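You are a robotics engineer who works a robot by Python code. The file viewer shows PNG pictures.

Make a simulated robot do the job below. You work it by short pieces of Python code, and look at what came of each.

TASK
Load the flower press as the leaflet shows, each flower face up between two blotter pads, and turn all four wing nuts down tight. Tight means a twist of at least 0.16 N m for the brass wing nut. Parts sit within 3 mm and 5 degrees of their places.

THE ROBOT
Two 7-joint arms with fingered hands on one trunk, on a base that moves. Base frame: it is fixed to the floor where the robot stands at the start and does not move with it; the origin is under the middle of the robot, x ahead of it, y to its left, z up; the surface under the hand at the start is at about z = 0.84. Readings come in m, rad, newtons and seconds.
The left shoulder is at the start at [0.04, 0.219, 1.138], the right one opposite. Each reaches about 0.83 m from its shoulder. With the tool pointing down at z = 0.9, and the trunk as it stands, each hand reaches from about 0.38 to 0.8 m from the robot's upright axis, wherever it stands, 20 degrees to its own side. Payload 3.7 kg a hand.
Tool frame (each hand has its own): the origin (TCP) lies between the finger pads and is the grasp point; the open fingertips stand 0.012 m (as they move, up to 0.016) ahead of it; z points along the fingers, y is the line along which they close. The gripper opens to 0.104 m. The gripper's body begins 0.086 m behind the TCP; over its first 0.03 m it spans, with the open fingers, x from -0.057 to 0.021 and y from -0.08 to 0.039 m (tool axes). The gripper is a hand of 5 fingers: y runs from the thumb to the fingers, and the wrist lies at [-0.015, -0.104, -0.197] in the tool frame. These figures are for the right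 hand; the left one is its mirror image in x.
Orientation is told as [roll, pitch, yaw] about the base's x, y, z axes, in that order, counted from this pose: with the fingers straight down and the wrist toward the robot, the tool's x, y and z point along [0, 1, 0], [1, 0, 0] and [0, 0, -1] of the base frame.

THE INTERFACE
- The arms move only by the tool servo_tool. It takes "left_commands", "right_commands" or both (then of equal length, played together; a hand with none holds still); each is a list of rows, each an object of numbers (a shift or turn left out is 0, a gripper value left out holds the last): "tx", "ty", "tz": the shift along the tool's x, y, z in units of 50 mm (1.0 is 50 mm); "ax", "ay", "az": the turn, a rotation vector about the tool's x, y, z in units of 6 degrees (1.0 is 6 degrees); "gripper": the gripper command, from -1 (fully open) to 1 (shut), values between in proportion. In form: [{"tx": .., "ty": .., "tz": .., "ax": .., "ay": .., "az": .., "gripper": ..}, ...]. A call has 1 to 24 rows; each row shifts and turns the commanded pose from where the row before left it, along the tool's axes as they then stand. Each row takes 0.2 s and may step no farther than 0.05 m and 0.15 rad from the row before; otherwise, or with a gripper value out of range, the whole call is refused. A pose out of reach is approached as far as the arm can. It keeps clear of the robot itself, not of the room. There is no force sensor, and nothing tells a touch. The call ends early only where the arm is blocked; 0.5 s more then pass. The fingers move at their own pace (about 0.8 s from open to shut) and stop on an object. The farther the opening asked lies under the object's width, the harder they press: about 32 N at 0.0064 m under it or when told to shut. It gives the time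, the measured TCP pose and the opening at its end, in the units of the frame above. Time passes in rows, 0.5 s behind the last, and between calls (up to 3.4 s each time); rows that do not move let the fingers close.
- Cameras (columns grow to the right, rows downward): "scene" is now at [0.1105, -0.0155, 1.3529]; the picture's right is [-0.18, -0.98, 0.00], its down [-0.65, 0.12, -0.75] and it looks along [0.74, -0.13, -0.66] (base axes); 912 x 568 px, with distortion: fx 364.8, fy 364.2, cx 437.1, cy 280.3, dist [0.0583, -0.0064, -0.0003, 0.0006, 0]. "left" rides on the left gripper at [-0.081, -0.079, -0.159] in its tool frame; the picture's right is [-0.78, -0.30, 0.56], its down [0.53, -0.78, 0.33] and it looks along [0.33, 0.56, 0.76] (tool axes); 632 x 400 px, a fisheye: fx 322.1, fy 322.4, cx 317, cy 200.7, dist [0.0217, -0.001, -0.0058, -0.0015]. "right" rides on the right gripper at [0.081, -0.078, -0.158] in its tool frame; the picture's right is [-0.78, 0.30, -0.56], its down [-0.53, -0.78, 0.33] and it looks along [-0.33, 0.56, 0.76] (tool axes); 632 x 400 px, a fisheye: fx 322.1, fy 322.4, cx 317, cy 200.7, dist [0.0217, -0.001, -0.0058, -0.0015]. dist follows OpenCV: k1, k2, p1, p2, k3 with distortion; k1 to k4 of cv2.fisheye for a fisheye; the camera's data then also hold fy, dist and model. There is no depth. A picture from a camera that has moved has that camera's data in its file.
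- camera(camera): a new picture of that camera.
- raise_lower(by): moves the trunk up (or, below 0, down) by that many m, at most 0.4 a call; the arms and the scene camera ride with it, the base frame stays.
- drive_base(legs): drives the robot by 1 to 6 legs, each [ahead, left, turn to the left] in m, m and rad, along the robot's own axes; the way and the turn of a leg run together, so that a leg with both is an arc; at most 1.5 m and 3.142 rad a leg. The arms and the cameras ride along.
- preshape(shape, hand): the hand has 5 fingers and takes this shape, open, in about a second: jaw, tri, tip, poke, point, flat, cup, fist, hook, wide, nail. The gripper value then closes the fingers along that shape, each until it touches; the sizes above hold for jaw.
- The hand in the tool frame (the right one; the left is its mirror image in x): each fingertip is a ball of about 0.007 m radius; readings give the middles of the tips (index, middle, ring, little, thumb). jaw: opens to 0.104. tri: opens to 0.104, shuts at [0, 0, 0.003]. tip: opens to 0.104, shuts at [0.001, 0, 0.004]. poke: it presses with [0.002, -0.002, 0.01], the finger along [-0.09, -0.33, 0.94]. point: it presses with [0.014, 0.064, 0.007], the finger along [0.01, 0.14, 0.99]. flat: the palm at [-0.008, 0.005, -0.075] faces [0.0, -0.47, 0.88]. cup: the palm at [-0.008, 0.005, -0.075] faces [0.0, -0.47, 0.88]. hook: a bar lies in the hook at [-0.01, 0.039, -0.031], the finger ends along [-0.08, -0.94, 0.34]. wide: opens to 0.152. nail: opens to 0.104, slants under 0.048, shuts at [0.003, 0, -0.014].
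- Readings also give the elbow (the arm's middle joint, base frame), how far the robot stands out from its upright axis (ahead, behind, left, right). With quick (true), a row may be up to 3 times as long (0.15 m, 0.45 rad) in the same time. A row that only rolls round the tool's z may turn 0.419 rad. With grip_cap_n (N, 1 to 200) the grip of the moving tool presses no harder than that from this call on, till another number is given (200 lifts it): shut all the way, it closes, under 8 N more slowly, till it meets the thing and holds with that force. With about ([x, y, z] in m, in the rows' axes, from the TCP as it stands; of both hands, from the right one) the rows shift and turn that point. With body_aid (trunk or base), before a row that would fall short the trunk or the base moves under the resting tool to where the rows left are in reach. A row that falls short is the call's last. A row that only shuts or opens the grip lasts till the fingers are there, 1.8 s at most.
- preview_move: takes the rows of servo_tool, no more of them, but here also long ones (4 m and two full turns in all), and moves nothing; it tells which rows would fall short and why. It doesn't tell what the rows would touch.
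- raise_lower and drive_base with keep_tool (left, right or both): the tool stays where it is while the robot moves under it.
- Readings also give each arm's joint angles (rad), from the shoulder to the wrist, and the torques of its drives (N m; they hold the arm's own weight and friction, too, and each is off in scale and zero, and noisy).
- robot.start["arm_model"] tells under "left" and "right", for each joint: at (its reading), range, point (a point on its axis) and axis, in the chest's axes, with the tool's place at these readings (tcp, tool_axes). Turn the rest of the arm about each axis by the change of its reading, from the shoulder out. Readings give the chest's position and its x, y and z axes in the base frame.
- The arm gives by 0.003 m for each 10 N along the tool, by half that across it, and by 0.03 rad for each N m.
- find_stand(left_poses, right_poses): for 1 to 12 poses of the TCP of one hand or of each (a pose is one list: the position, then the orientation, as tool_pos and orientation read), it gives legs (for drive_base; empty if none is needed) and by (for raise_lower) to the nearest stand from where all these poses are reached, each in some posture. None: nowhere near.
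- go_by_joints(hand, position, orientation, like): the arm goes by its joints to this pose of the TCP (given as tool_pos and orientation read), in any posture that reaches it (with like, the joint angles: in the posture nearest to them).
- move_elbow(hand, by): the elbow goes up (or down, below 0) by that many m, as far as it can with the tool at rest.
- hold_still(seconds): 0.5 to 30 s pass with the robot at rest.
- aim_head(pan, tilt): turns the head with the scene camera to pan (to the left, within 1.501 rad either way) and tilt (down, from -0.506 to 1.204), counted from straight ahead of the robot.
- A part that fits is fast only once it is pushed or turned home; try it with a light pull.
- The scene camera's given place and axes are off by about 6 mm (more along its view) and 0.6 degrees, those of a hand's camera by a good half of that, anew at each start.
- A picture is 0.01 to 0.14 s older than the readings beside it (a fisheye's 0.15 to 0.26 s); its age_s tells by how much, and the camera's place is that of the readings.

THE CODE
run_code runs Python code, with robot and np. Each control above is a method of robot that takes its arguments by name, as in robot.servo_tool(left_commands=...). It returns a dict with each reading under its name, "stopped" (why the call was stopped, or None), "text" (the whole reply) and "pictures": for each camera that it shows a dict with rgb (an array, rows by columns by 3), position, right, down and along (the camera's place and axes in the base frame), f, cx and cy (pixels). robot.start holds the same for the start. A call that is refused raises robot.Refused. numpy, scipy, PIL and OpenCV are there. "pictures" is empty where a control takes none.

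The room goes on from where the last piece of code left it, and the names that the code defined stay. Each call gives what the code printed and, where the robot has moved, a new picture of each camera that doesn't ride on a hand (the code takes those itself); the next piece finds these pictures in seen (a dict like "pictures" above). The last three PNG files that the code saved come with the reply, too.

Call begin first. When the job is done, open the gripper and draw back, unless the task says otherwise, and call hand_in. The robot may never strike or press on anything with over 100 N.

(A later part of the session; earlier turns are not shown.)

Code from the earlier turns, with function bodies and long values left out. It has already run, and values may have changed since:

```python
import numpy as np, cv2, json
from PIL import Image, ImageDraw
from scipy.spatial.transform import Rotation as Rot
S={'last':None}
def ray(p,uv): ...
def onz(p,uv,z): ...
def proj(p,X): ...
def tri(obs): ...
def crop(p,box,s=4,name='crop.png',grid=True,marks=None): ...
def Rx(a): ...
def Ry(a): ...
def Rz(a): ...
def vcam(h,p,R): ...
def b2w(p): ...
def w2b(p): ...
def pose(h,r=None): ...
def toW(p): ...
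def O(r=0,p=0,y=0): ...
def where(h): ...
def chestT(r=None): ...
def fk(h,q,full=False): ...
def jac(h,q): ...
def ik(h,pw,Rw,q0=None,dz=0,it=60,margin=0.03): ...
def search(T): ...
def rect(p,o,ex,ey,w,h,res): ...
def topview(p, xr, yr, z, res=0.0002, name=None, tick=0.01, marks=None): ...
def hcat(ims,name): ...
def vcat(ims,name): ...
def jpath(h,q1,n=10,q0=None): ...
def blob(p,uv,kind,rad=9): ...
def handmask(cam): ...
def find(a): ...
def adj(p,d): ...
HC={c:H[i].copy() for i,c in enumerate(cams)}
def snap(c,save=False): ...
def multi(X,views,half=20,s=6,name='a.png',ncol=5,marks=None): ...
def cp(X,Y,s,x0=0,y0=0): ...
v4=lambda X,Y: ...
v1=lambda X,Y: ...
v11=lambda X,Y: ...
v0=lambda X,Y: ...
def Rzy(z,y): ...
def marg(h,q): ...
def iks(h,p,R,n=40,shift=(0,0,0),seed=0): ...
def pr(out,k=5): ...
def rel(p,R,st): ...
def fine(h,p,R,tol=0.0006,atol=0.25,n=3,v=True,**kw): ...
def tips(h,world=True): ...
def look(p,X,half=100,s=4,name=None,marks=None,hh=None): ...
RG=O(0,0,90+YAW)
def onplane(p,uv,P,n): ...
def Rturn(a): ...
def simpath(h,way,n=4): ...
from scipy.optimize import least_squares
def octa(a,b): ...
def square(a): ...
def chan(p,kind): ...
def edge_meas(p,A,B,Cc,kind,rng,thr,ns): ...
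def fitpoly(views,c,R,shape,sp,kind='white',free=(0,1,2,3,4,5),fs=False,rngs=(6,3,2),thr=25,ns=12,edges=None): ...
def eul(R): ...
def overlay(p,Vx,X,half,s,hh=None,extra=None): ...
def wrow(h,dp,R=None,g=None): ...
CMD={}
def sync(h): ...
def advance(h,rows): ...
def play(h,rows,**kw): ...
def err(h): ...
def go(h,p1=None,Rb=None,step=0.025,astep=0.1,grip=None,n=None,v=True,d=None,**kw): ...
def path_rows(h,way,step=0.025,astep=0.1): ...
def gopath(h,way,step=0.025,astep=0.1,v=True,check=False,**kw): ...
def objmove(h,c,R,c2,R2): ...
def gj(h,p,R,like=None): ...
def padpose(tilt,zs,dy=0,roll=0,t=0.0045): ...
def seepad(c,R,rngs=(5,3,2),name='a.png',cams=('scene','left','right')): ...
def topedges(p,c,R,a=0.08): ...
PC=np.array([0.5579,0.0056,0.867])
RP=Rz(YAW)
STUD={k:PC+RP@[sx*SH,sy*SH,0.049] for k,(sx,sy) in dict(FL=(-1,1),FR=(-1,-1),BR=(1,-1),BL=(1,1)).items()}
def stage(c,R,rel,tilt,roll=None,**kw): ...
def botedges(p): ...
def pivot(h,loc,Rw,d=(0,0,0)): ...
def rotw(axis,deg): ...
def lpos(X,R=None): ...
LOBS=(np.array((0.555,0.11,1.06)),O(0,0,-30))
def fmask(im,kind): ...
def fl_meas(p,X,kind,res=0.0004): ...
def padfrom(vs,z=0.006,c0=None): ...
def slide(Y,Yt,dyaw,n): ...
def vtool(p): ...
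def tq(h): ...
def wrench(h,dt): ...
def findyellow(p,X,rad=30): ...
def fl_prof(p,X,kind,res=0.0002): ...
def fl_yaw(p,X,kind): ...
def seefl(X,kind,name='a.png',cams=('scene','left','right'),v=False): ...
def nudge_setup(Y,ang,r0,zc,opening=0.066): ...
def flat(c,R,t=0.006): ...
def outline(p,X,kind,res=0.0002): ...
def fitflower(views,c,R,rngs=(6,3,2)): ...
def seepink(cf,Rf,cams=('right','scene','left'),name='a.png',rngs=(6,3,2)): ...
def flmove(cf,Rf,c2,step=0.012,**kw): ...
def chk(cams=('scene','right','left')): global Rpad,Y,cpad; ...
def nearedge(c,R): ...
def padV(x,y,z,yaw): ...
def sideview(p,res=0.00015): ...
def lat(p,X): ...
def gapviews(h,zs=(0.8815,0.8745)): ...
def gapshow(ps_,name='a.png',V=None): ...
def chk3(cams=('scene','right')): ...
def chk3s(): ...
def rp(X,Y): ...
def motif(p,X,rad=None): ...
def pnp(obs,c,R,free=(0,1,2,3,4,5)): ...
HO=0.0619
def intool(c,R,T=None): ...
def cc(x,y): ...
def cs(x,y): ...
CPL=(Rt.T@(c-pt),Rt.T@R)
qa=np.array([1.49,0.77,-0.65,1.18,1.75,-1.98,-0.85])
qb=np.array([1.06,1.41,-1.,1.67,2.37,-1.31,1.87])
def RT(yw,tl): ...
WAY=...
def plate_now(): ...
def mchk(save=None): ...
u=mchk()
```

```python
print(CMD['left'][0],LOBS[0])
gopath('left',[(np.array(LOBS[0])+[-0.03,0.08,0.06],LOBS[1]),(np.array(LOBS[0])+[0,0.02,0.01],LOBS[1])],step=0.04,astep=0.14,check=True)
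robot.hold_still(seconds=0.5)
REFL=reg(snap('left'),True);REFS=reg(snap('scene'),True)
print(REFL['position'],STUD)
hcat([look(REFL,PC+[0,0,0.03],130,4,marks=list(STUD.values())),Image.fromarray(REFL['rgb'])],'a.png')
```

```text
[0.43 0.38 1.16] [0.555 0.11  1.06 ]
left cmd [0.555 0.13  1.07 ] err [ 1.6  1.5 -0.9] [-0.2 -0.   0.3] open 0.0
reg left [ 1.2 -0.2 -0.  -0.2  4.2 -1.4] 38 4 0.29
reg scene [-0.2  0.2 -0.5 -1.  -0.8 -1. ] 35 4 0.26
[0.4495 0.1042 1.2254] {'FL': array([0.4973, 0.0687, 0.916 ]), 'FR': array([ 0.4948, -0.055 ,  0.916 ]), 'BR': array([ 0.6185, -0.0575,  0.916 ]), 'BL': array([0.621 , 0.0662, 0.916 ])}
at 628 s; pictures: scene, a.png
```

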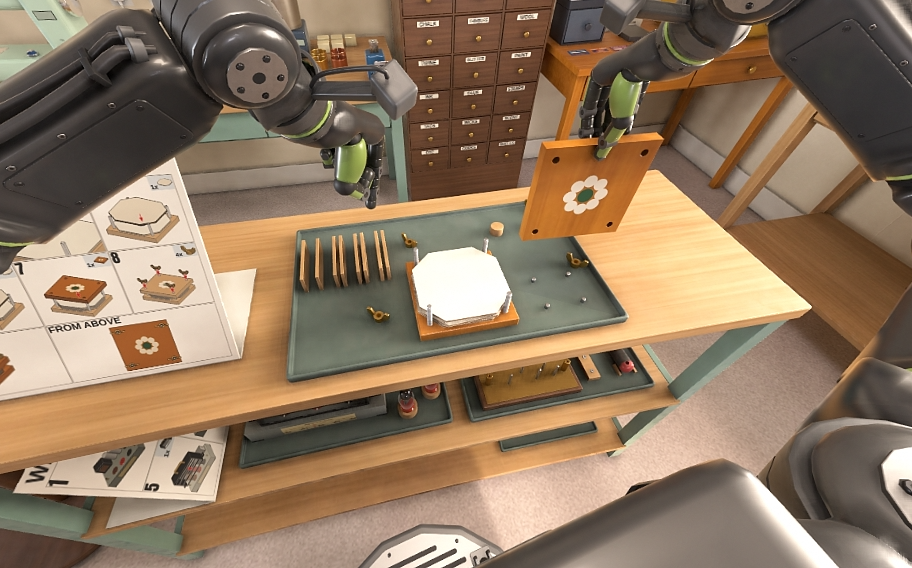

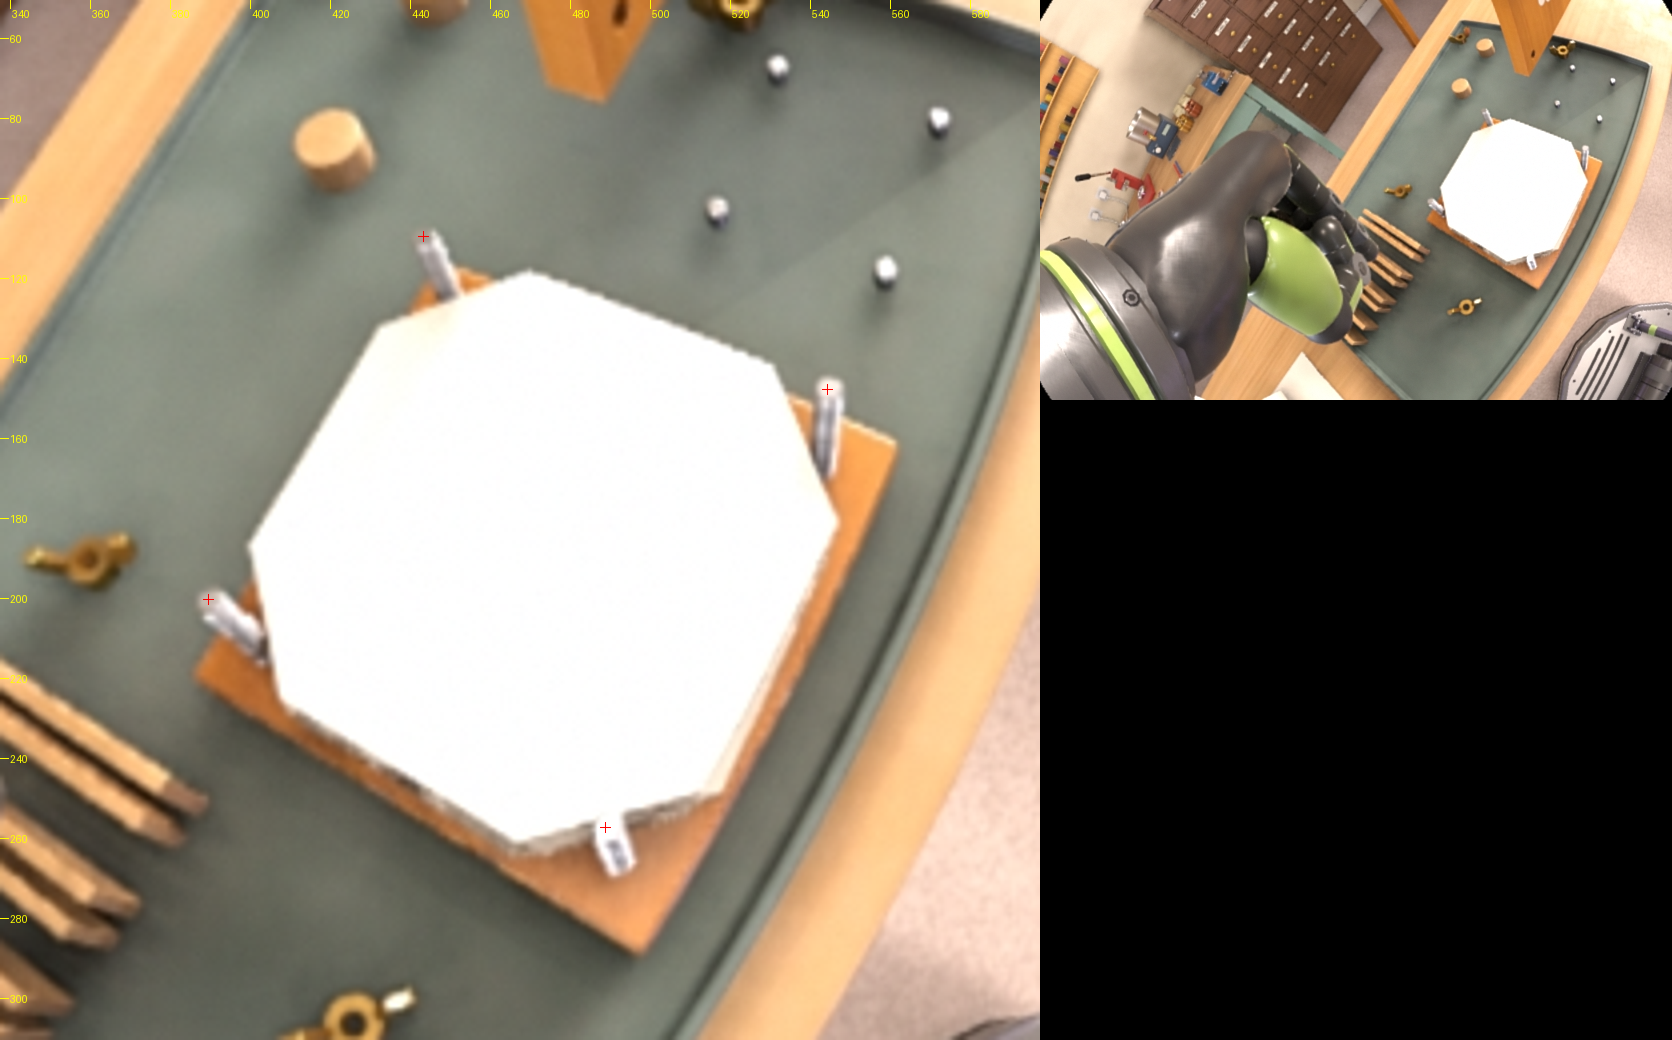

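```python
def circ(X,r,n=12,R=np.eye(3)): 
    th=np.linspace(0,2*np.pi,n,endpoint=False);return np.array(X)+np.c_[r*np.cos(th),r*np.sin(th),0*th]@R.T
def dots(p,X,half,s,pts,col=(255,0,0)):
    u=proj(p,X);x0,y0=int(u[0]-half),int(u[1]-half)
    I=crop(p,(x0,y0,x0+2*half,y0+2*half),s,None,grid=False);d=ImageDraw.Draw(I)
    for a,b in proj(p,pts).reshape(-1,2):
        X_=(a-max(x0,0)+.5)*s;Y_=(b-max(y0,0)+.5)*s;d.ellipse([X_-1.5,Y_-1.5,X_+1.5,Y_+1.5],fill=col)
    return I
rows_=[]
for p in (REFL,REFS):
    rows_.append(hcat([dots(p,X-[0,0,0.008],16,14,np.r_[circ(X,0.004),circ(X-[0,0,0.049],0.004)]) for X in STUD.values()],None))
vcat(rows_,'a.png')
```

```text
at 628 s; pictures: a.png
```

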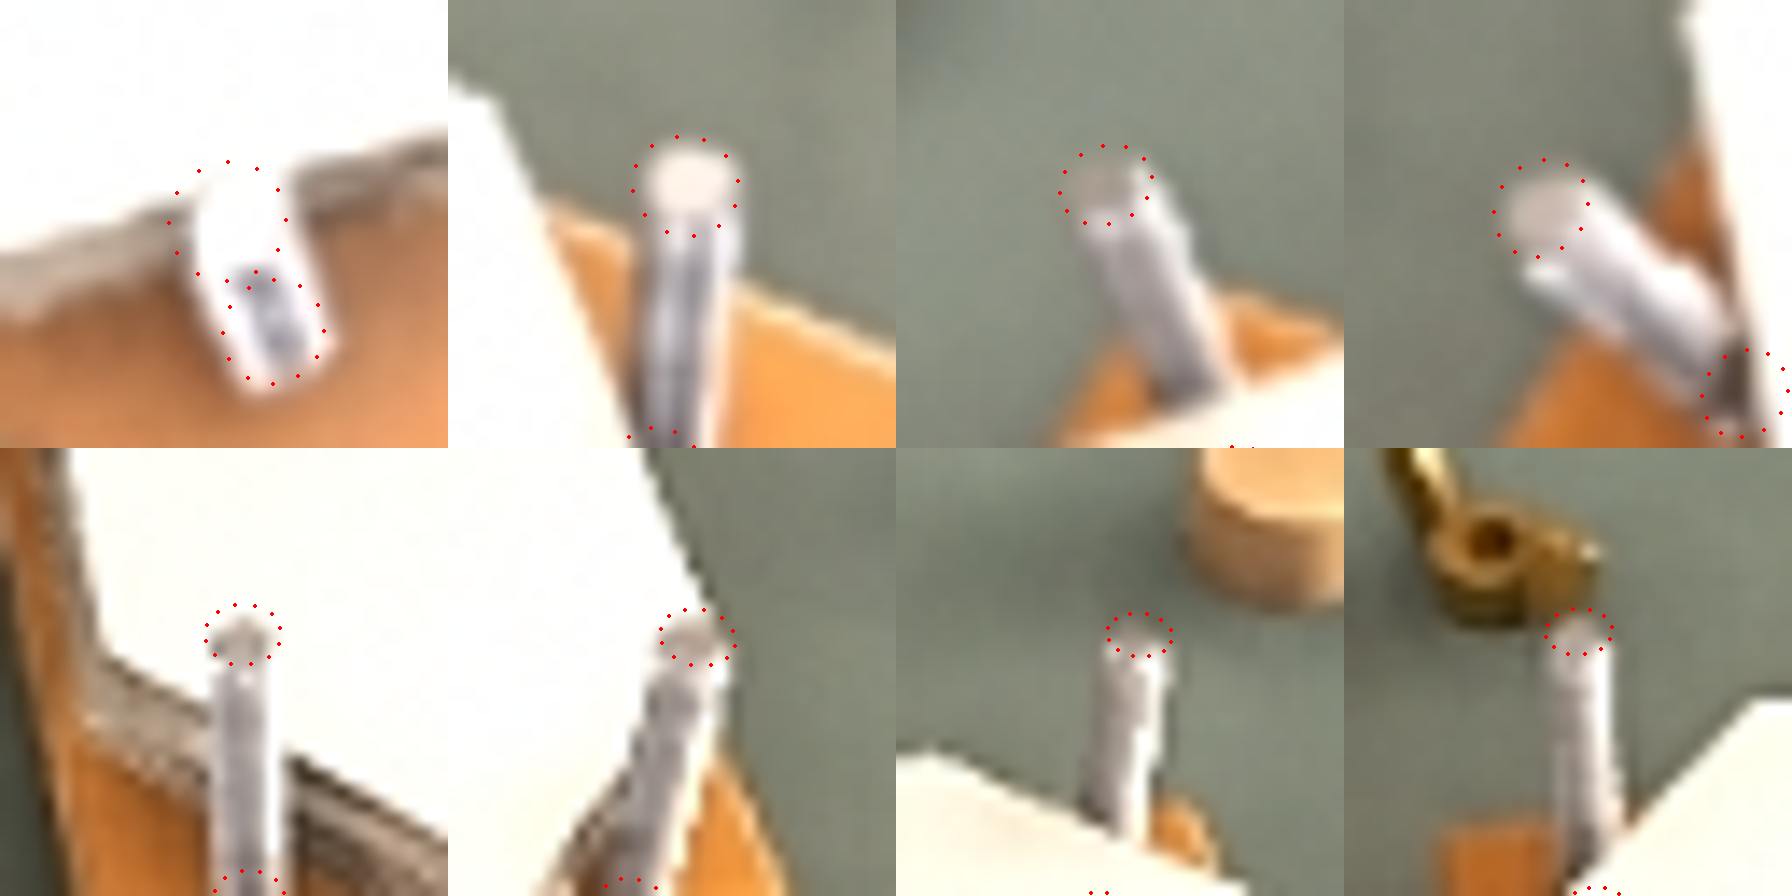

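```python
src='''
HOLES={'a':(HO,-HO,0),'b':(HO,HO,0),'c':(-HO,HO,0),'d':(-HO,-HO,0)}
def hole(p,c,R,L,res=0.0003,w=0.024):
    X=c+R@np.array(L);u=proj(p,X)
    if not(8<u[0]<p['rgb'].shape[1]-8 and 8<u[1]<p['rgb'].shape[0]-8): return None
    im=rect(p,X-R[:,0]*w/2-R[:,1]*w/2,R[:,0],R[:,1],w,w,res).astype(float);n=len(im)
    yy,xx=np.mgrid[:n,:n];rr=np.hypot(xx-n/2+.5,yy-n/2+.5)*res
    med=np.median(im[(rr>0.008)&(rr<0.012)],axis=0)
    if med[0]-med[2]<60: return None
    D=np.linalg.norm(im-med,axis=2);D=np.clip(D/ (0.85*np.percentile(D[rr<0.009],85)),0,1)
    k=int(0.0075/res);ky,kx=np.mgrid[-k:k+1,-k:k+1];kr=np.hypot(kx,ky)*res
    K=(kr<0.005).astype(float);K/=K.sum();K2=((kr>0.0055)&(kr<0.0075)).astype(float);K-=K2/K2.sum()
    Sx=cv2.filter2D(D,-1,K);Sx[rr>0.006]=-1;j=np.unravel_index(np.argmax(Sx),Sx.shape)
    if Sx[j]<0.45: return None
    m=(Sx>Sx[j]-0.08);wg=(Sx-(Sx[j]-0.08))*m
    ox=((wg*xx).sum()/wg.sum()+.5)*res-w/2;oy=((wg*yy).sum()/wg.sum()+.5)*res-w/2
    return proj(p,X+R[:,0]*ox+R[:,1]*oy)
def platefit(vs,c,R,v=True):
    for it in range(2):
        obs=[];ct=[]
        for p in vs:
            n=0
            for L in HOLES.values():
                u=hole(p,c,R,L)
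                if u is not None: obs.append((p,L,u));n+=1
            try: u=motif(p,c)
            except Exception: u=None
            if u is not None and np.linalg.norm(u-proj(p,c))<6: obs.append((p,(0,0,0),u));n+=10
            ct.append(n)
        if len(obs)<4: print('plate fit failed',ct);return c,R
        c,R,e=pnp(obs,c,R)
    if v: print('platefit',ct,'res',np.abs(e).max(),np.median(np.abs(e)))
    return c,R
def droopfit(p):
    global CPL
    pt,Rt=p['tool'];c,R=pt+Rt@CPL[0],Rt@CPL[1];u=motif(p,c,30)
    def un(x):
        D=Rot.from_rotvec(Rt[:,0]*x[0]+Rt[:,1]*x[1]).as_matrix();o=pt+Rt@np.array([0,0,0.004])
        return o+D@(c-o),D@R
    s=least_squares(lambda x:proj(p,un(x)[0])-u,[0,0.])
    c,R=un(s.x);c,R=platefit([p],c,R);CPL=(Rt.T@(c-pt),Rt.T@R)
    print('motif',u,'in tool',*intool(c,R,(pt,Rt)),'open',S['last']['right_opening'])
    return c,R
def pdots(p,c,R,half,s):
    pts=np.concatenate([circ(c+R@np.array(L),0.005,8,R) for L in HOLES.values()]+[c+square(0.08)@R.T,c+square(0.08)@R.T-R[:,2]*0.016,[c]])
    return dots(p,c,half,s,pts,(0,0,255))
'''
exec(src);open('lib.py','a').write(src)
c,R=droopfit(S['pr'])
gopath('right',WAY[3:6],step=0.02,astep=0.09,check=True)
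where('right')
robot.hold_still(seconds=0.5);p=snap('right');c,R=droopfit(p)
robot.hold_still(seconds=1.5);p=snap('right');c,R=droopfit(p)
pdots(p,c,R,160,3).save('a.png')
```

```text
plate fit failed [12]
motif [263.8986 294.1739] in tool [ -5.2 -10.3  72.5] [ 0.61  5.2  -0.44] open 0.0064
right cmd [ 0.55 -0.19  1.08] err [-0.9  3.1  0.4] [-0.   0.4 -0.2] open 0.0064
right [ 0.5491 -0.1869  1.0804] [ -0.5  30.  -91.7] open 0.0064 q [2.414, 1.175, -2.11, 1.66, 1.789, -1.868, 2.143]
plate fit failed [12]
motif [265.9412 291.0882] in tool [-7.5 -5.7 72.9] [-3.28  5.22  1.16] open 0.0064
plate fit failed [12]
motif [265.825 291.025] in tool [-7.4 -5.7 72.9] [-3.27  5.22  1.05] open 0.0064
at 636 s; pictures: scene, a.png
```

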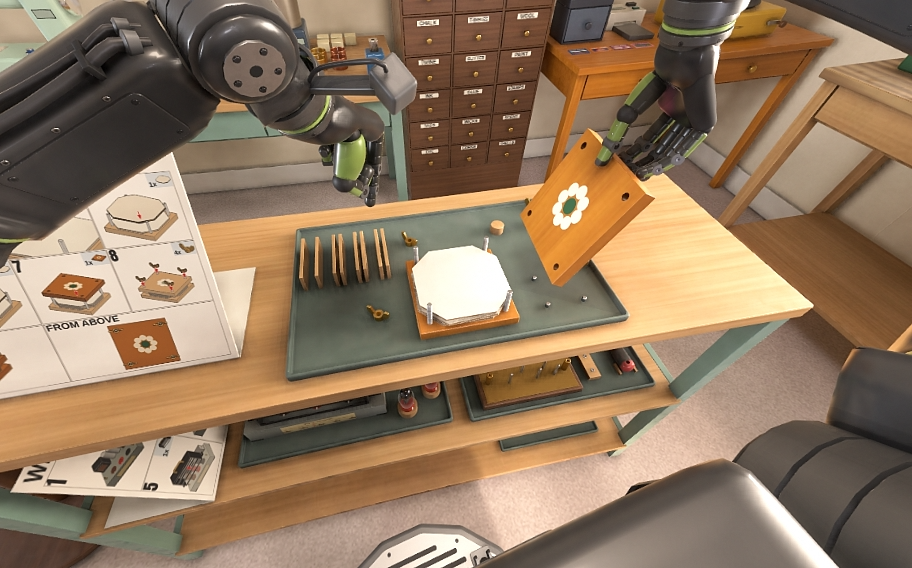

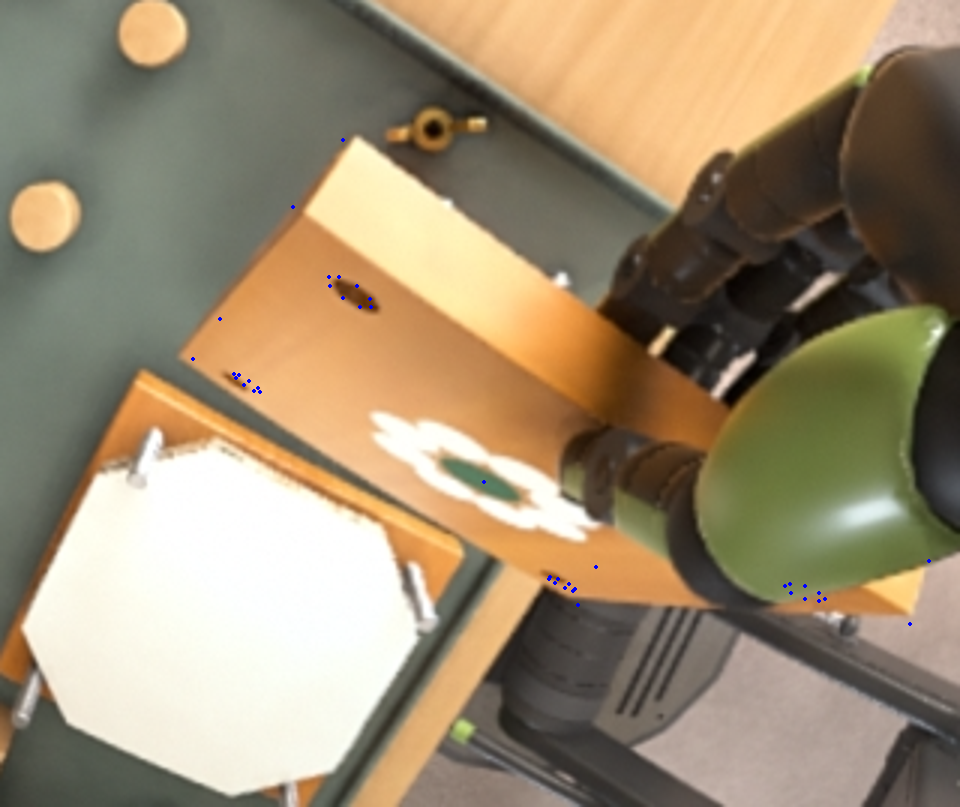

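```python
def seeplate(name='a.png',board=True,droop=True):
    global CPL
    robot.hold_still(seconds=0.5)
    pr_=snap('right');pl_=reg(snap('left'),board=board);ps_=reg(snap('scene'),board=board)
    pt,Rt=pr_['tool'];c,R=pt+Rt@CPL[0],Rt@CPL[1]
    um=motif(pr_,c,30)
    if droop:
        us=[(p,motif(p,c,25)) for p in (pl_,ps_)]+[(pr_,um)]
        X,e=tri([o for o in us if o[1] is not None]);o=pt+Rt@np.array([0,0,0.004])
        a=(c-o)/np.linalg.norm(c-o);b=(X-o)/np.linalg.norm(X-o);R=Rot.from_rotvec(np.cross(a,b)).as_matrix()@R;c=X
    c,R=platefit([pl_,ps_],c,R)
    CPL=(Rt.T@(c-pt),Rt.T@R)
    print('motif px',um,'in tool',*intool(c,R,(pt,Rt)),'| rel board',(RP.T@(c-PC)*1000).round(1),eul(RP.T@R),'open',S['last']['right_opening'])
    S['vs']=[pl_,ps_,pr_]
    if name: hcat([pdots(pl_,c,R,140,2.6),pdots(ps_,c,R,90,4),pdots(pr_,c,R,150,2)],name)
    return c,R
c,R=seeplate(None)
gopath('right',[((0.55,-0.185,1.06),RT(-91.2,60))],step=0.02,astep=0.07,check=True)
c,R=seeplate()
```

```text
platefit [12, 14] res 5.0 0.2
motif px [265.8286 290.9429] in tool [-4.8 -6.7 73.8] [-3.4   3.26 -1.36] | rel board [  -9.9 -149.9  152.9] [-63.43   0.85  -3.79] open 0.0064
right cmd [ 0.55  -0.185  1.06 ] err [ 0.8  1.8 -0.8] [ 0.   0.4 -0.3] open 0.0065
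platefit [12, 14] res 0.6 0.25
motif px None in tool [-3.8 -3.8 74.1] [-5.07  1.97 -1.7 ] | rel board [  -7.  -122.7  158.5] [-35.09   1.29  -2.81] open 0.0065
at 639 s; pictures: scene
```

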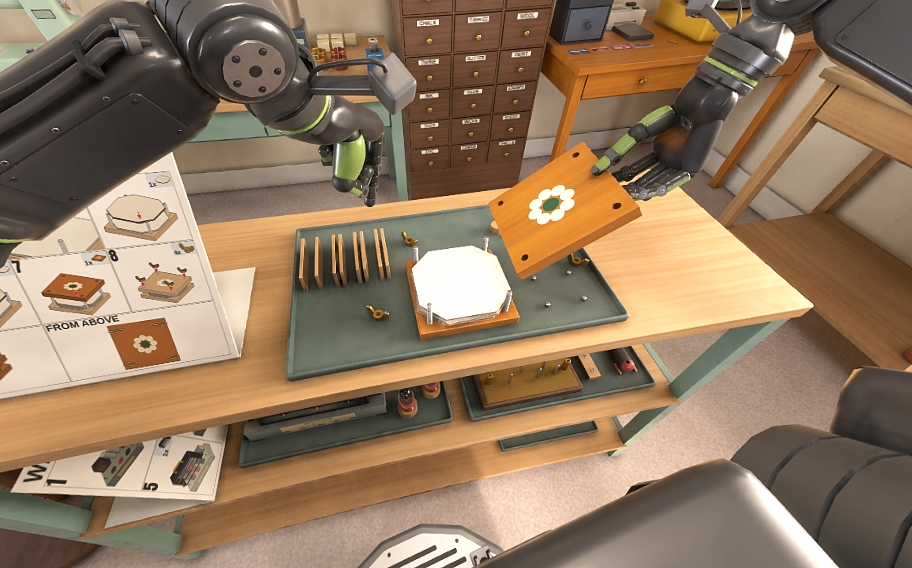

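```python
def seeplate(name='a.png',board=True,droop=True):
    global CPL
    robot.hold_still(seconds=0.5)
    pr_=snap('right');pl_=reg(snap('left'),board=board);ps_=reg(snap('scene'),board=board)
    pt,Rt=pr_['tool'];c,R=pt+Rt@CPL[0],Rt@CPL[1]
    if droop:
        us=[(p,motif(p,c,25)) for p in (pl_,ps_)]
        X,e=tri([o for o in us if o[1] is not None]);o=pt+Rt@np.array([0,0,0.004])
        a=(c-o)/np.linalg.norm(c-o);b=(X-o)/np.linalg.norm(X-o);R=Rot.from_rotvec(np.cross(a,b)).as_matrix()@R;c=X
    c,R=platefit([pl_,ps_],c,R)
    CPL=(Rt.T@(c-pt),Rt.T@R)
    print('in tool',*intool(c,R,(pt,Rt)),'| rel board',(RP.T@(c-PC)*1000).round(1),eul(RP.T@R),'open',S['last']['right_opening'])
    S['vs']=[pl_,ps_,pr_]
    if name: hcat([pdots(pl_,c,R,130,2.6),pdots(ps_,c,R,80,3.8),pdots(pr_,c,R,150,2)],name)
    return c,R
gopath('right',[((0.555,-0.16,1.02),RT(-89.5,88)),((0.56,-0.07,0.985),RT(-89.5,90))],step=0.015,astep=0.07,check=True)
c,R=seeplate();where('right');print(tips('right',False))
```

```text
right cmd [ 0.56  -0.07   0.985] err [-0.7  3.  -0.3] [ 0.2  0.5 -0.4] open 0.0068
platefit [13, 14] res 4.9 0.8500000000000001
in tool [-2.3 -0.8 74. ] [-8.54  1.47 -3.28] | rel board [ -1.2   1.4 118.9] [-8.34  1.99 -1.97] open 0.0068
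right [ 0.5593 -0.067   0.9847] [-115.1   89.4  155. ] open 0.0068 q [1.864, 1.356, -2.072, 1.63, 2.58, -1.138, 1.63]
[[ 0.0061  0.0122  0.0036]
 [-0.0123  0.0123  0.0043]
 [-0.0271  0.0115  0.0003]
 [-0.0422  0.0073 -0.0123]
 [-0.0007 -0.0153  0.0023]]
at 642 s; pictures: scene, a.png
```

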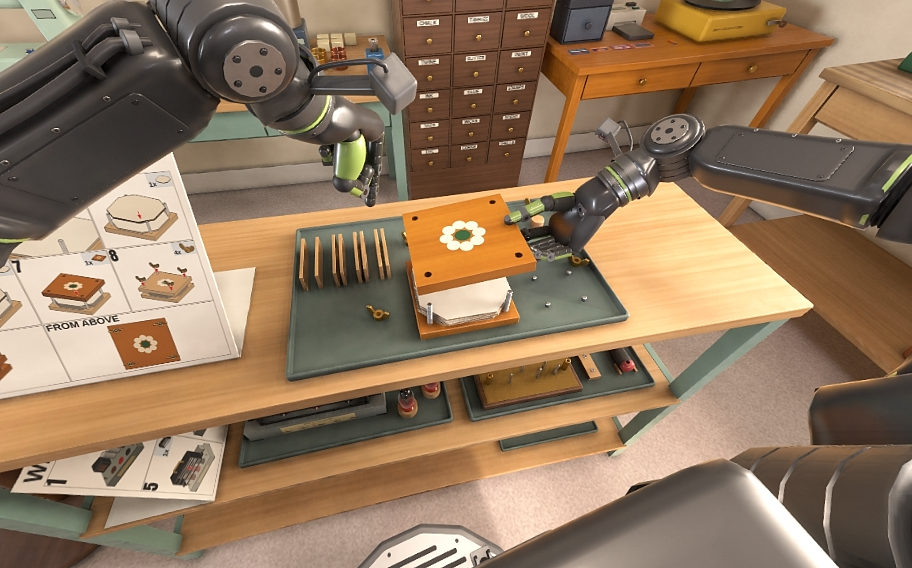

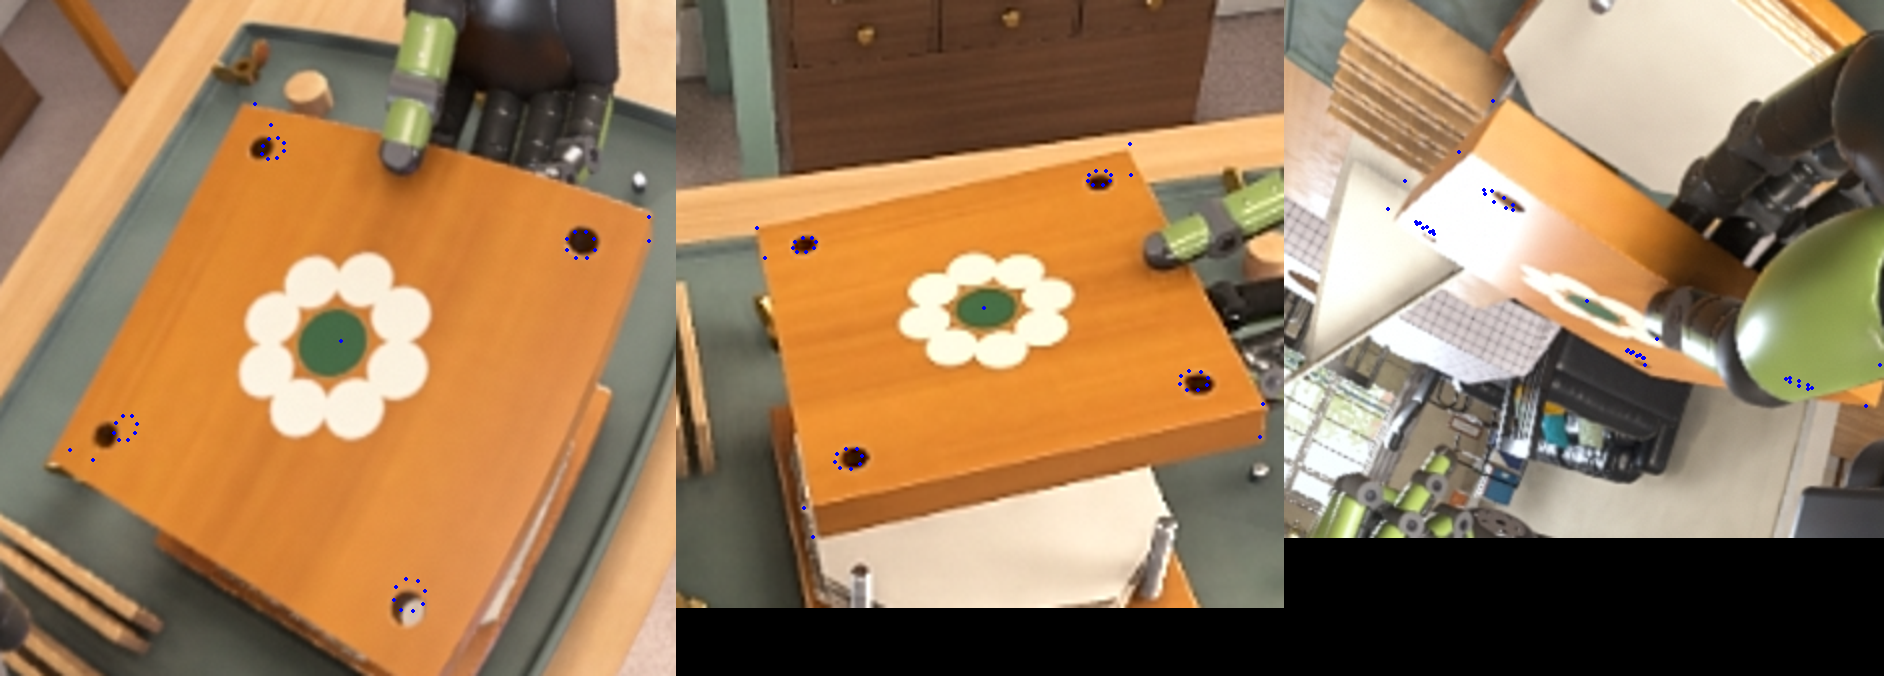

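```python
src='''
def gray(p):
    if 'g8' not in p:
        g=cv2.cvtColor(p['rgb'],cv2.COLOR_RGB2GRAY).astype(np.float32);g=np.log(g+12)
        g=cv2.GaussianBlur(g,(0,0),0.8)-cv2.GaussianBlur(g,(0,0),6)
        p['g8']=np.clip(128+g*220,0,255).astype(np.uint8)
    return p['g8']
def feats(ref):
    if 'ft' not in ref:
        g=gray(ref);f=cv2.goodFeaturesToTrack(g,700,0.02,7,blockSize=7).reshape(-1,2)
        X=onz(ref,f,0.855);d=ray(ref,f)
        ont=(d[:,2]<0)&(X[:,0]>0.42)&(X[:,0]<0.84)&(X[:,1]>-0.5)&(X[:,1]<0.36)
        X[~ont]=ref['position']+d[~ont]*1.4
        ref['ft']=(f,X,ont)
    return ref['ft']
def reg2(p,ref,v=False):
    f,X,ont=feats(ref);u0=proj(p,X).astype(np.float32)
    kw=dict(winSize=(13,13),maxLevel=2,criteria=(3,40,0.005),flags=cv2.OPTFLOW_USE_INITIAL_FLOW)
    u,st,er=cv2.calcOpticalFlowPyrLK(gray(ref),gray(p),f.astype(np.float32),u0.copy(),**kw)
    ok=(st[:,0]==1)&(er[:,0]<9)&(np.linalg.norm(u-u0,axis=1)<6)
    if p['cam']!='scene': ok&=np.linalg.norm(ray(ref,f)-0,axis=1)>0
    def res(d): return np.r_[d/np.array([.001]*3+[.004]*3),((proj(adj(p,d),X[ok])-u[ok])/np.where(ont[ok],0.25,0.8)[:,None]).ravel()]
    sol=least_squares(res,np.zeros(6),loss='cauchy',x_scale=1e-3);q=adj(p,sol.x)
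    if v: print('reg2',p['cam'],(sol.x*1000).round(1),ok.sum(),(ok&ont).sum(),np.median(np.abs(proj(q,X[ok&ont])-u[ok&ont])).round(2))
    return q
def rawof(p):
    q=adj(p['raw'],HC[p['cam']]);return dict(p,**{k:q[k] for k in('position','right','down','along')})
def seeplate(name='a.png',v=False,new=True,zoom=False):
    global CPL
    if new:
        robot.hold_still(seconds=0.5);S['raws']=[snap('left'),snap('scene'),snap('right')]
    pl_,ps_,pr_=S['raws'];pl_=reg2(pl_,REFL,v);ps_=reg2(ps_,REFS,v)
    pt,Rt=pr_['tool'];c,R=pt+Rt@CPL[0],Rt@CPL[1]
    us=[(p,motif(p,c,25)) for p in (pl_,ps_)];us=[o for o in us if o[1] is not None]
    if len(us)==2: c,e=tri(us)
    c,R=platefit([pl_,ps_],c,R)
    CPL=(Rt.T@(c-pt),Rt.T@R)
    print('in tool',*intool(c,R,(pt,Rt)),'| rel board',(RP.T@(c-PC)*1000).round(1),eul(RP.T@R),'open',S['last']['right_opening'])
    print('  hole bottoms - stud tops',{k:((c+R@(np.array(HOLES[l])-[0,0,0.016])-STUD[k])*1000).round(1).tolist() for k,l in (('FL','c'),('BL','b'),('FR','d'),('BR','a'))})
    S['vs']=[pl_,ps_,pr_]
    if name: hcat([pdots(pl_,c,R,130,2.6),pdots(ps_,c,R,80,3.8),pdots(pr_,c,R,150,2)],name)
    return c,R
'''
exec(src);open('lib.py','a').write(src)
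print(S['vs'][0].keys())
S['raws']=[rawof(S['vs'][0]),rawof(S['vs'][1]),S['vs'][2]]
c,R=seeplate(v=True,new=False)
```

```text
dict_keys(['position', 'right', 'down', 'along', 'f', 'cx', 'cy', 'fy', 'dist', 'model', 'age_s', 'rgb', 'cam', 'raw', 'tool', 'id', 'ch_orange'])
reg2 left [ 1.8 -0.6  0.2 -1.3  3.  -1.9] 223 51 0.17
reg2 scene [-1.   0.1 -0.7 -1.   0.5 -1.9] 373 35 0.11
platefit [14, 14] res 0.7 0.2
in tool [-4.  -2.1 73.2] [-6.77  1.58 -2.38] | rel board [ -2.8   0.6 120.1] [-6.56  2.1  -1.07] open 0.0068
  hole bottoms - stud tops {'FL': [-2.5, -0.4, 50.5], 'BL': [-2.7, -2.7, 45.9], 'FR': [-4.3, 0.4, 64.6], 'BR': [-4.4, -1.9, 60.1]}
at 642 s; pictures: a.png
```

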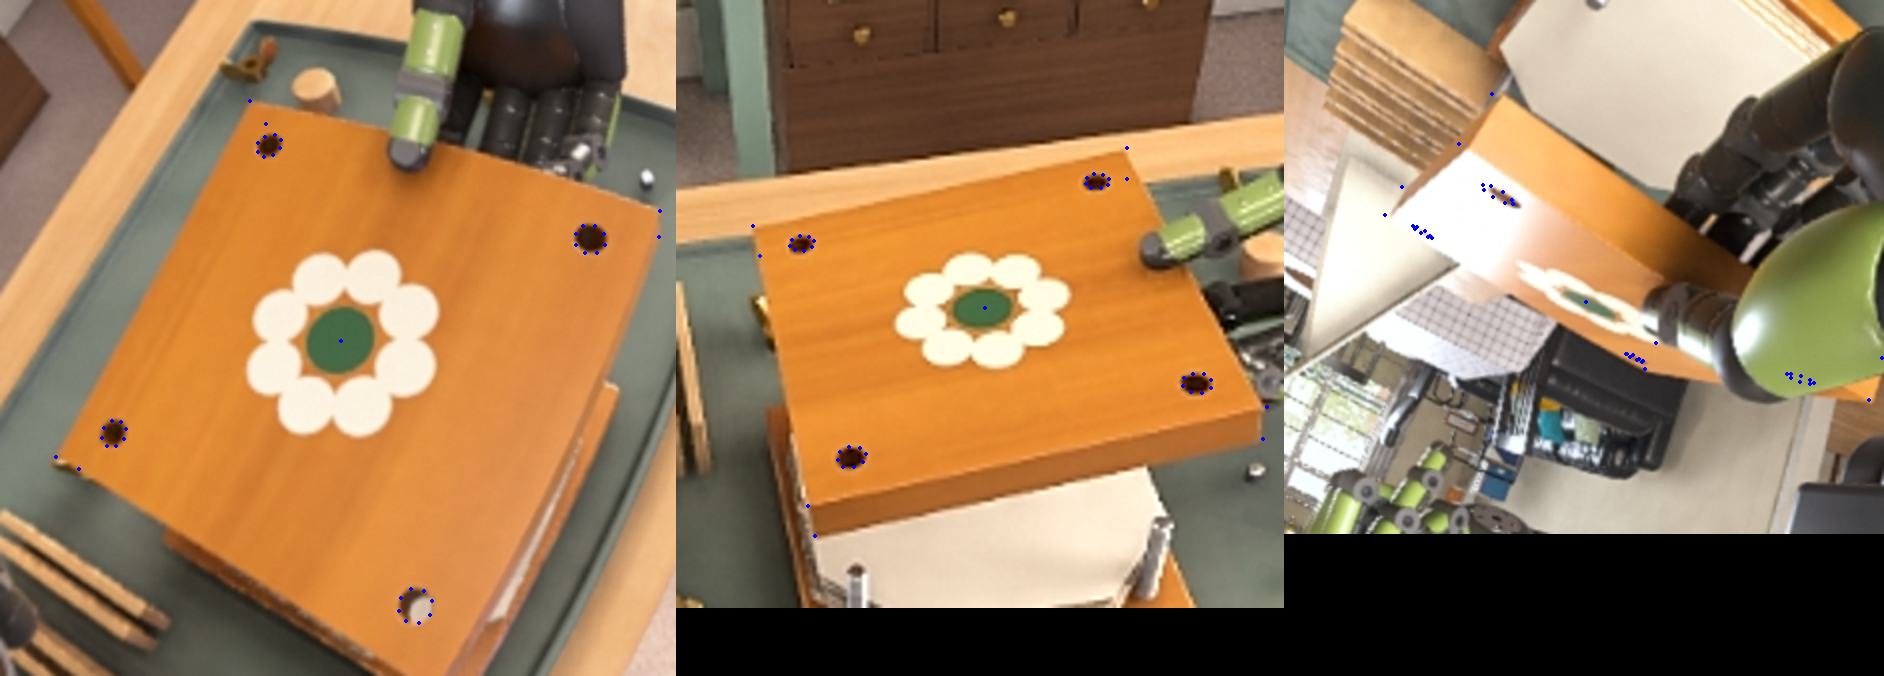

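```python
def platepose(tilt,zfar,dy=-0.0003):
    R=RP@Rx(-tilt);m=(STUD['FL']+STUD['BL'])/2+RP@np.array([0,dy,zfar])
    return m-R@np.array([0,HO,-0.016]),R
c2,R2=platepose(4,0.02)
go('right',*objmove('right',c,R,c2,R2),step=0.008,astep=0.03)
c,R=seeplate(None)
c2,R2=platepose(4,0.006)
go('right',*objmove('right',c,R,c2,R2),step=0.004,astep=0.02)
c,R=seeplate(v=True)
```

```text
right cmd [ 0.5643 -0.0694  0.951 ] err [-0.6  2.6 -0.5] [ 0.1  0.6 -0.5] open 0.0068
platefit [14, 14] res 0.9 0.2
in tool [-3.2 -0.9 73.7] [-7.98  0.24 -2.59] | rel board [ 1.2  1.1 87.7] [-5.33 -1.22 -0.44] open 0.0068
  hole bottoms - stud tops {'FL': [2.2, -0.2, 15.7], 'BL': [2.1, -1.2, 18.3], 'FR': [1.0, 0.3, 27.2], 'BR': [0.9, -0.6, 29.8]}
right cmd [ 0.5636 -0.0694  0.9367] err [ 1.6  5.5 -0. ] [-0.   0.4 -0.5] open 0.0065
reg2 left [ 1.9 -0.6  0.3 -1.3  2.9 -1.7] 216 47 0.22
reg2 scene [-1.9  0.5 -1.6 -0.4  2.  -3.3] 301 22 0.16
platefit [14, 14] res 0.7 0.2
in tool [-5.2 -0.7 72.6] [-8.45  0.79 -2.01] | rel board [ 0.2  2.7 75.2] [-4.6   0.27  0.6 ] open 0.0065
  hole bottoms - stud tops {'FL': [-0.5, 0.6, 5.6], 'BL': [-0.4, 1.9, 5.0], 'FR': [0.9, 1.0, 15.5], 'BR': [0.9, 2.3, 14.9]}
at 646 s; pictures: scene, a.png
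```

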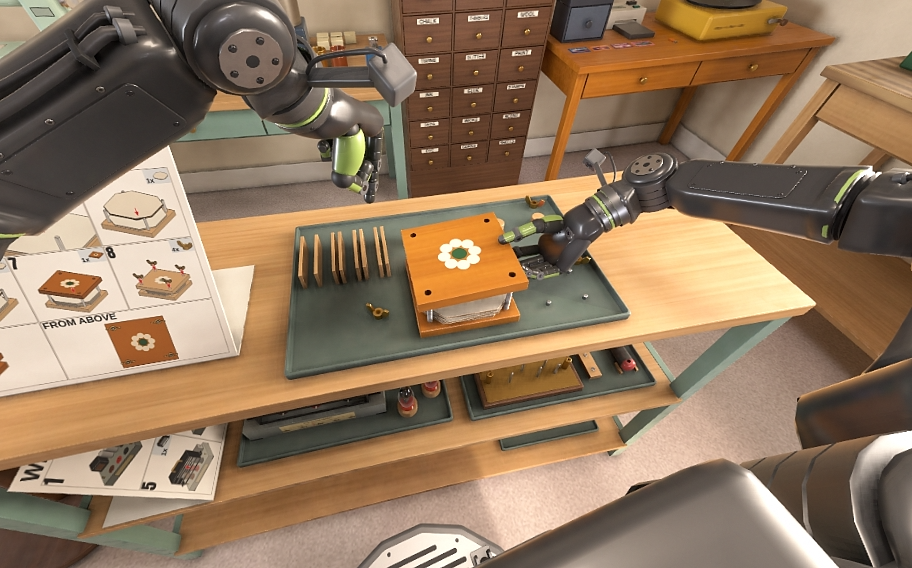

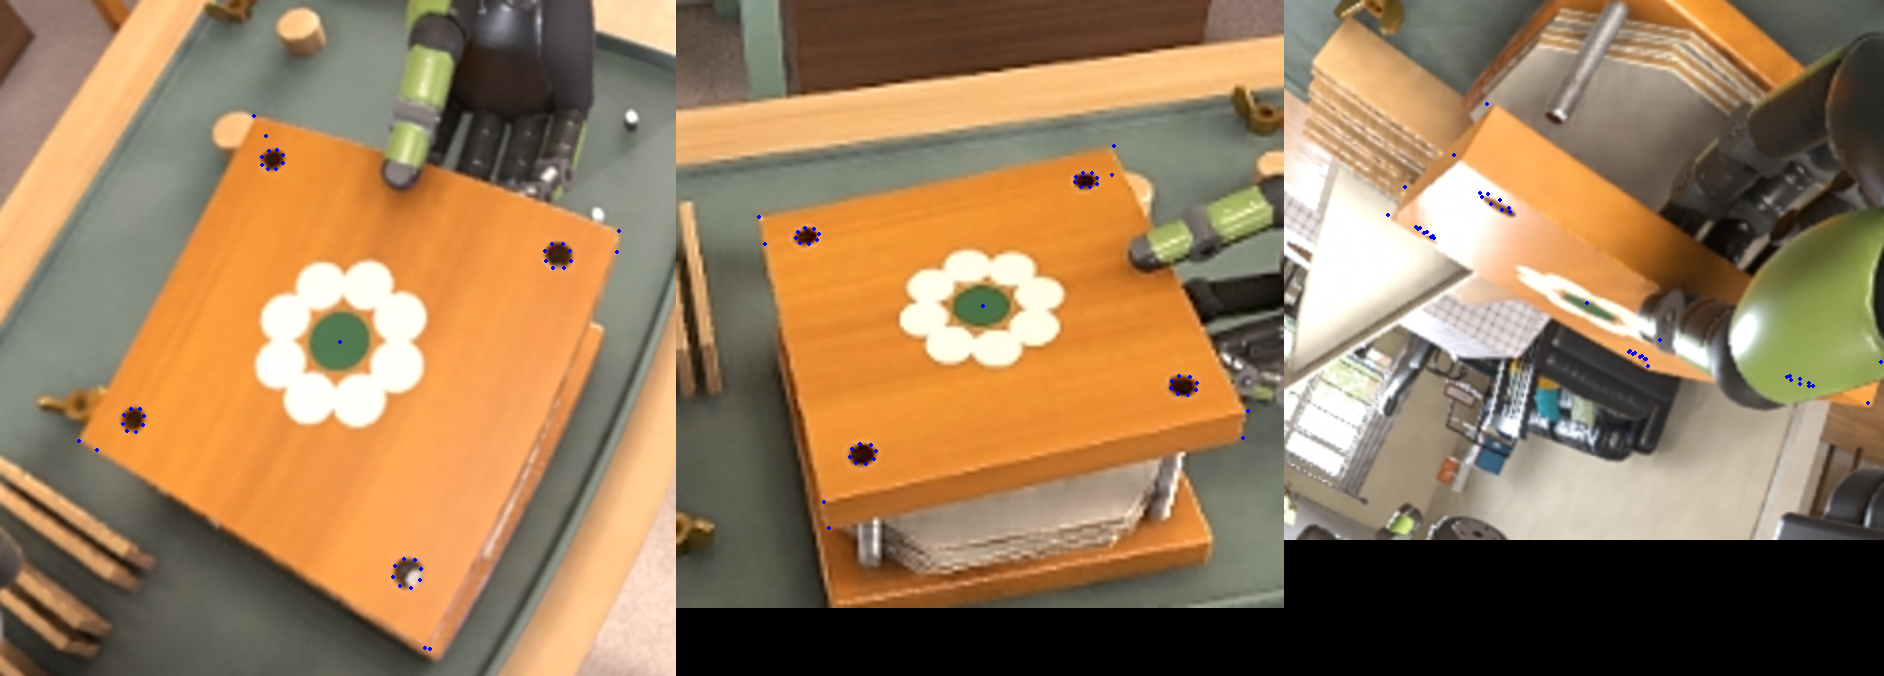

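```python
c2,R2=platepose(4.5,0.002)
go('right',*objmove('right',c,R,c2,R2),step=0.002,astep=0.02)
c,R=seeplate(None);T0=tq('right')
hs={k:c+R@(np.array(HOLES[l])-[0,0,0.016])-STUD[k] for k,l in (('FL','c'),('BL','b'),('FR','d'),('BR','a'))}
if max(np.linalg.norm(v[:2]) for v in hs.values())<0.0013:
    go('right',d=(0,0,-0.006),step=0.0015)
    c,R=seeplate();print(wrench('right',tq('right')-T0))
```

```text
right cmd [ 0.5626 -0.071   0.9332] err [0.3 2.8 1.5] [ 0.2  0.5 -0.5] open 0.0067
platefit [14, 14] res 0.3 0.2
in tool [-3.5  1.9 73.7] [-8.83  2.38 -1.72] | rel board [ 0.4 -0.2 71.1] [-4.6   1.66  0.43] open 0.0067
  hole bottoms - stud tops {'FL': [-0.7, -2.2, 3.0], 'BL': [-0.8, -1.2, -0.6], 'FR': [0.5, -1.8, 13.0], 'BR': [0.5, -0.9, 9.4]}
at 647 s; pictures: scene
```

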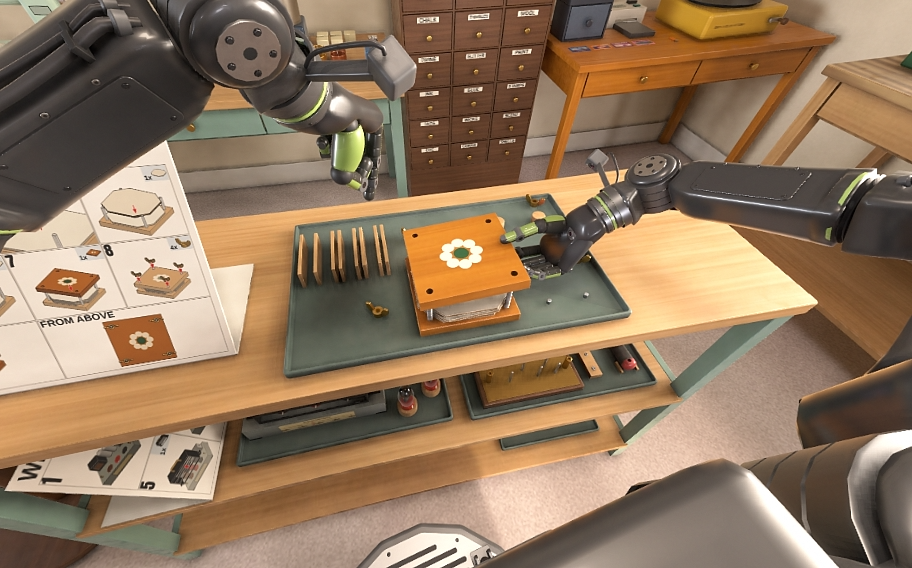

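```python
c,R=seeplate(None,v=True);pl_,ps_,pr_=S['vs']
print(S['last']['chest position'])
hcat([dots(pl_,c+R@np.array(HOLES['c']),16,14,np.r_[circ(STUD['FL'],0.0033),circ(c+R@(np.array(HOLES['c'])),0.005,16)]),look(ps_,STUD['FL'],30,8),look(ps_,STUD['FR'],30,8),look(pr_,STUD['BR'],50,5,marks=[STUD['BR']])],'a.png')
```

```text
reg2 left [ 1.9 -0.5  0.5 -1.2  3.  -1.9] 220 49 0.23
reg2 scene [-1.5  1.6 -2.4  1.   1.9 -4. ] 282 24 0.27
platefit [14, 14] res 0.3 0.2
in tool [-3.7  2.1 73.7] [-8.91  2.43 -1.7 ] | rel board [ 0.2 -0.3 71. ] [-4.69  1.7   0.45] open 0.0067
  hole bottoms - stud tops {'FL': [-0.9, -2.2, 2.8], 'BL': [-0.9, -1.3, -0.9], 'FR': [0.4, -1.8, 12.9], 'BR': [0.3, -0.9, 9.3]}
[0.2328, 0.2391, 1.128]
at 648 s; pictures: scene, a.png
```

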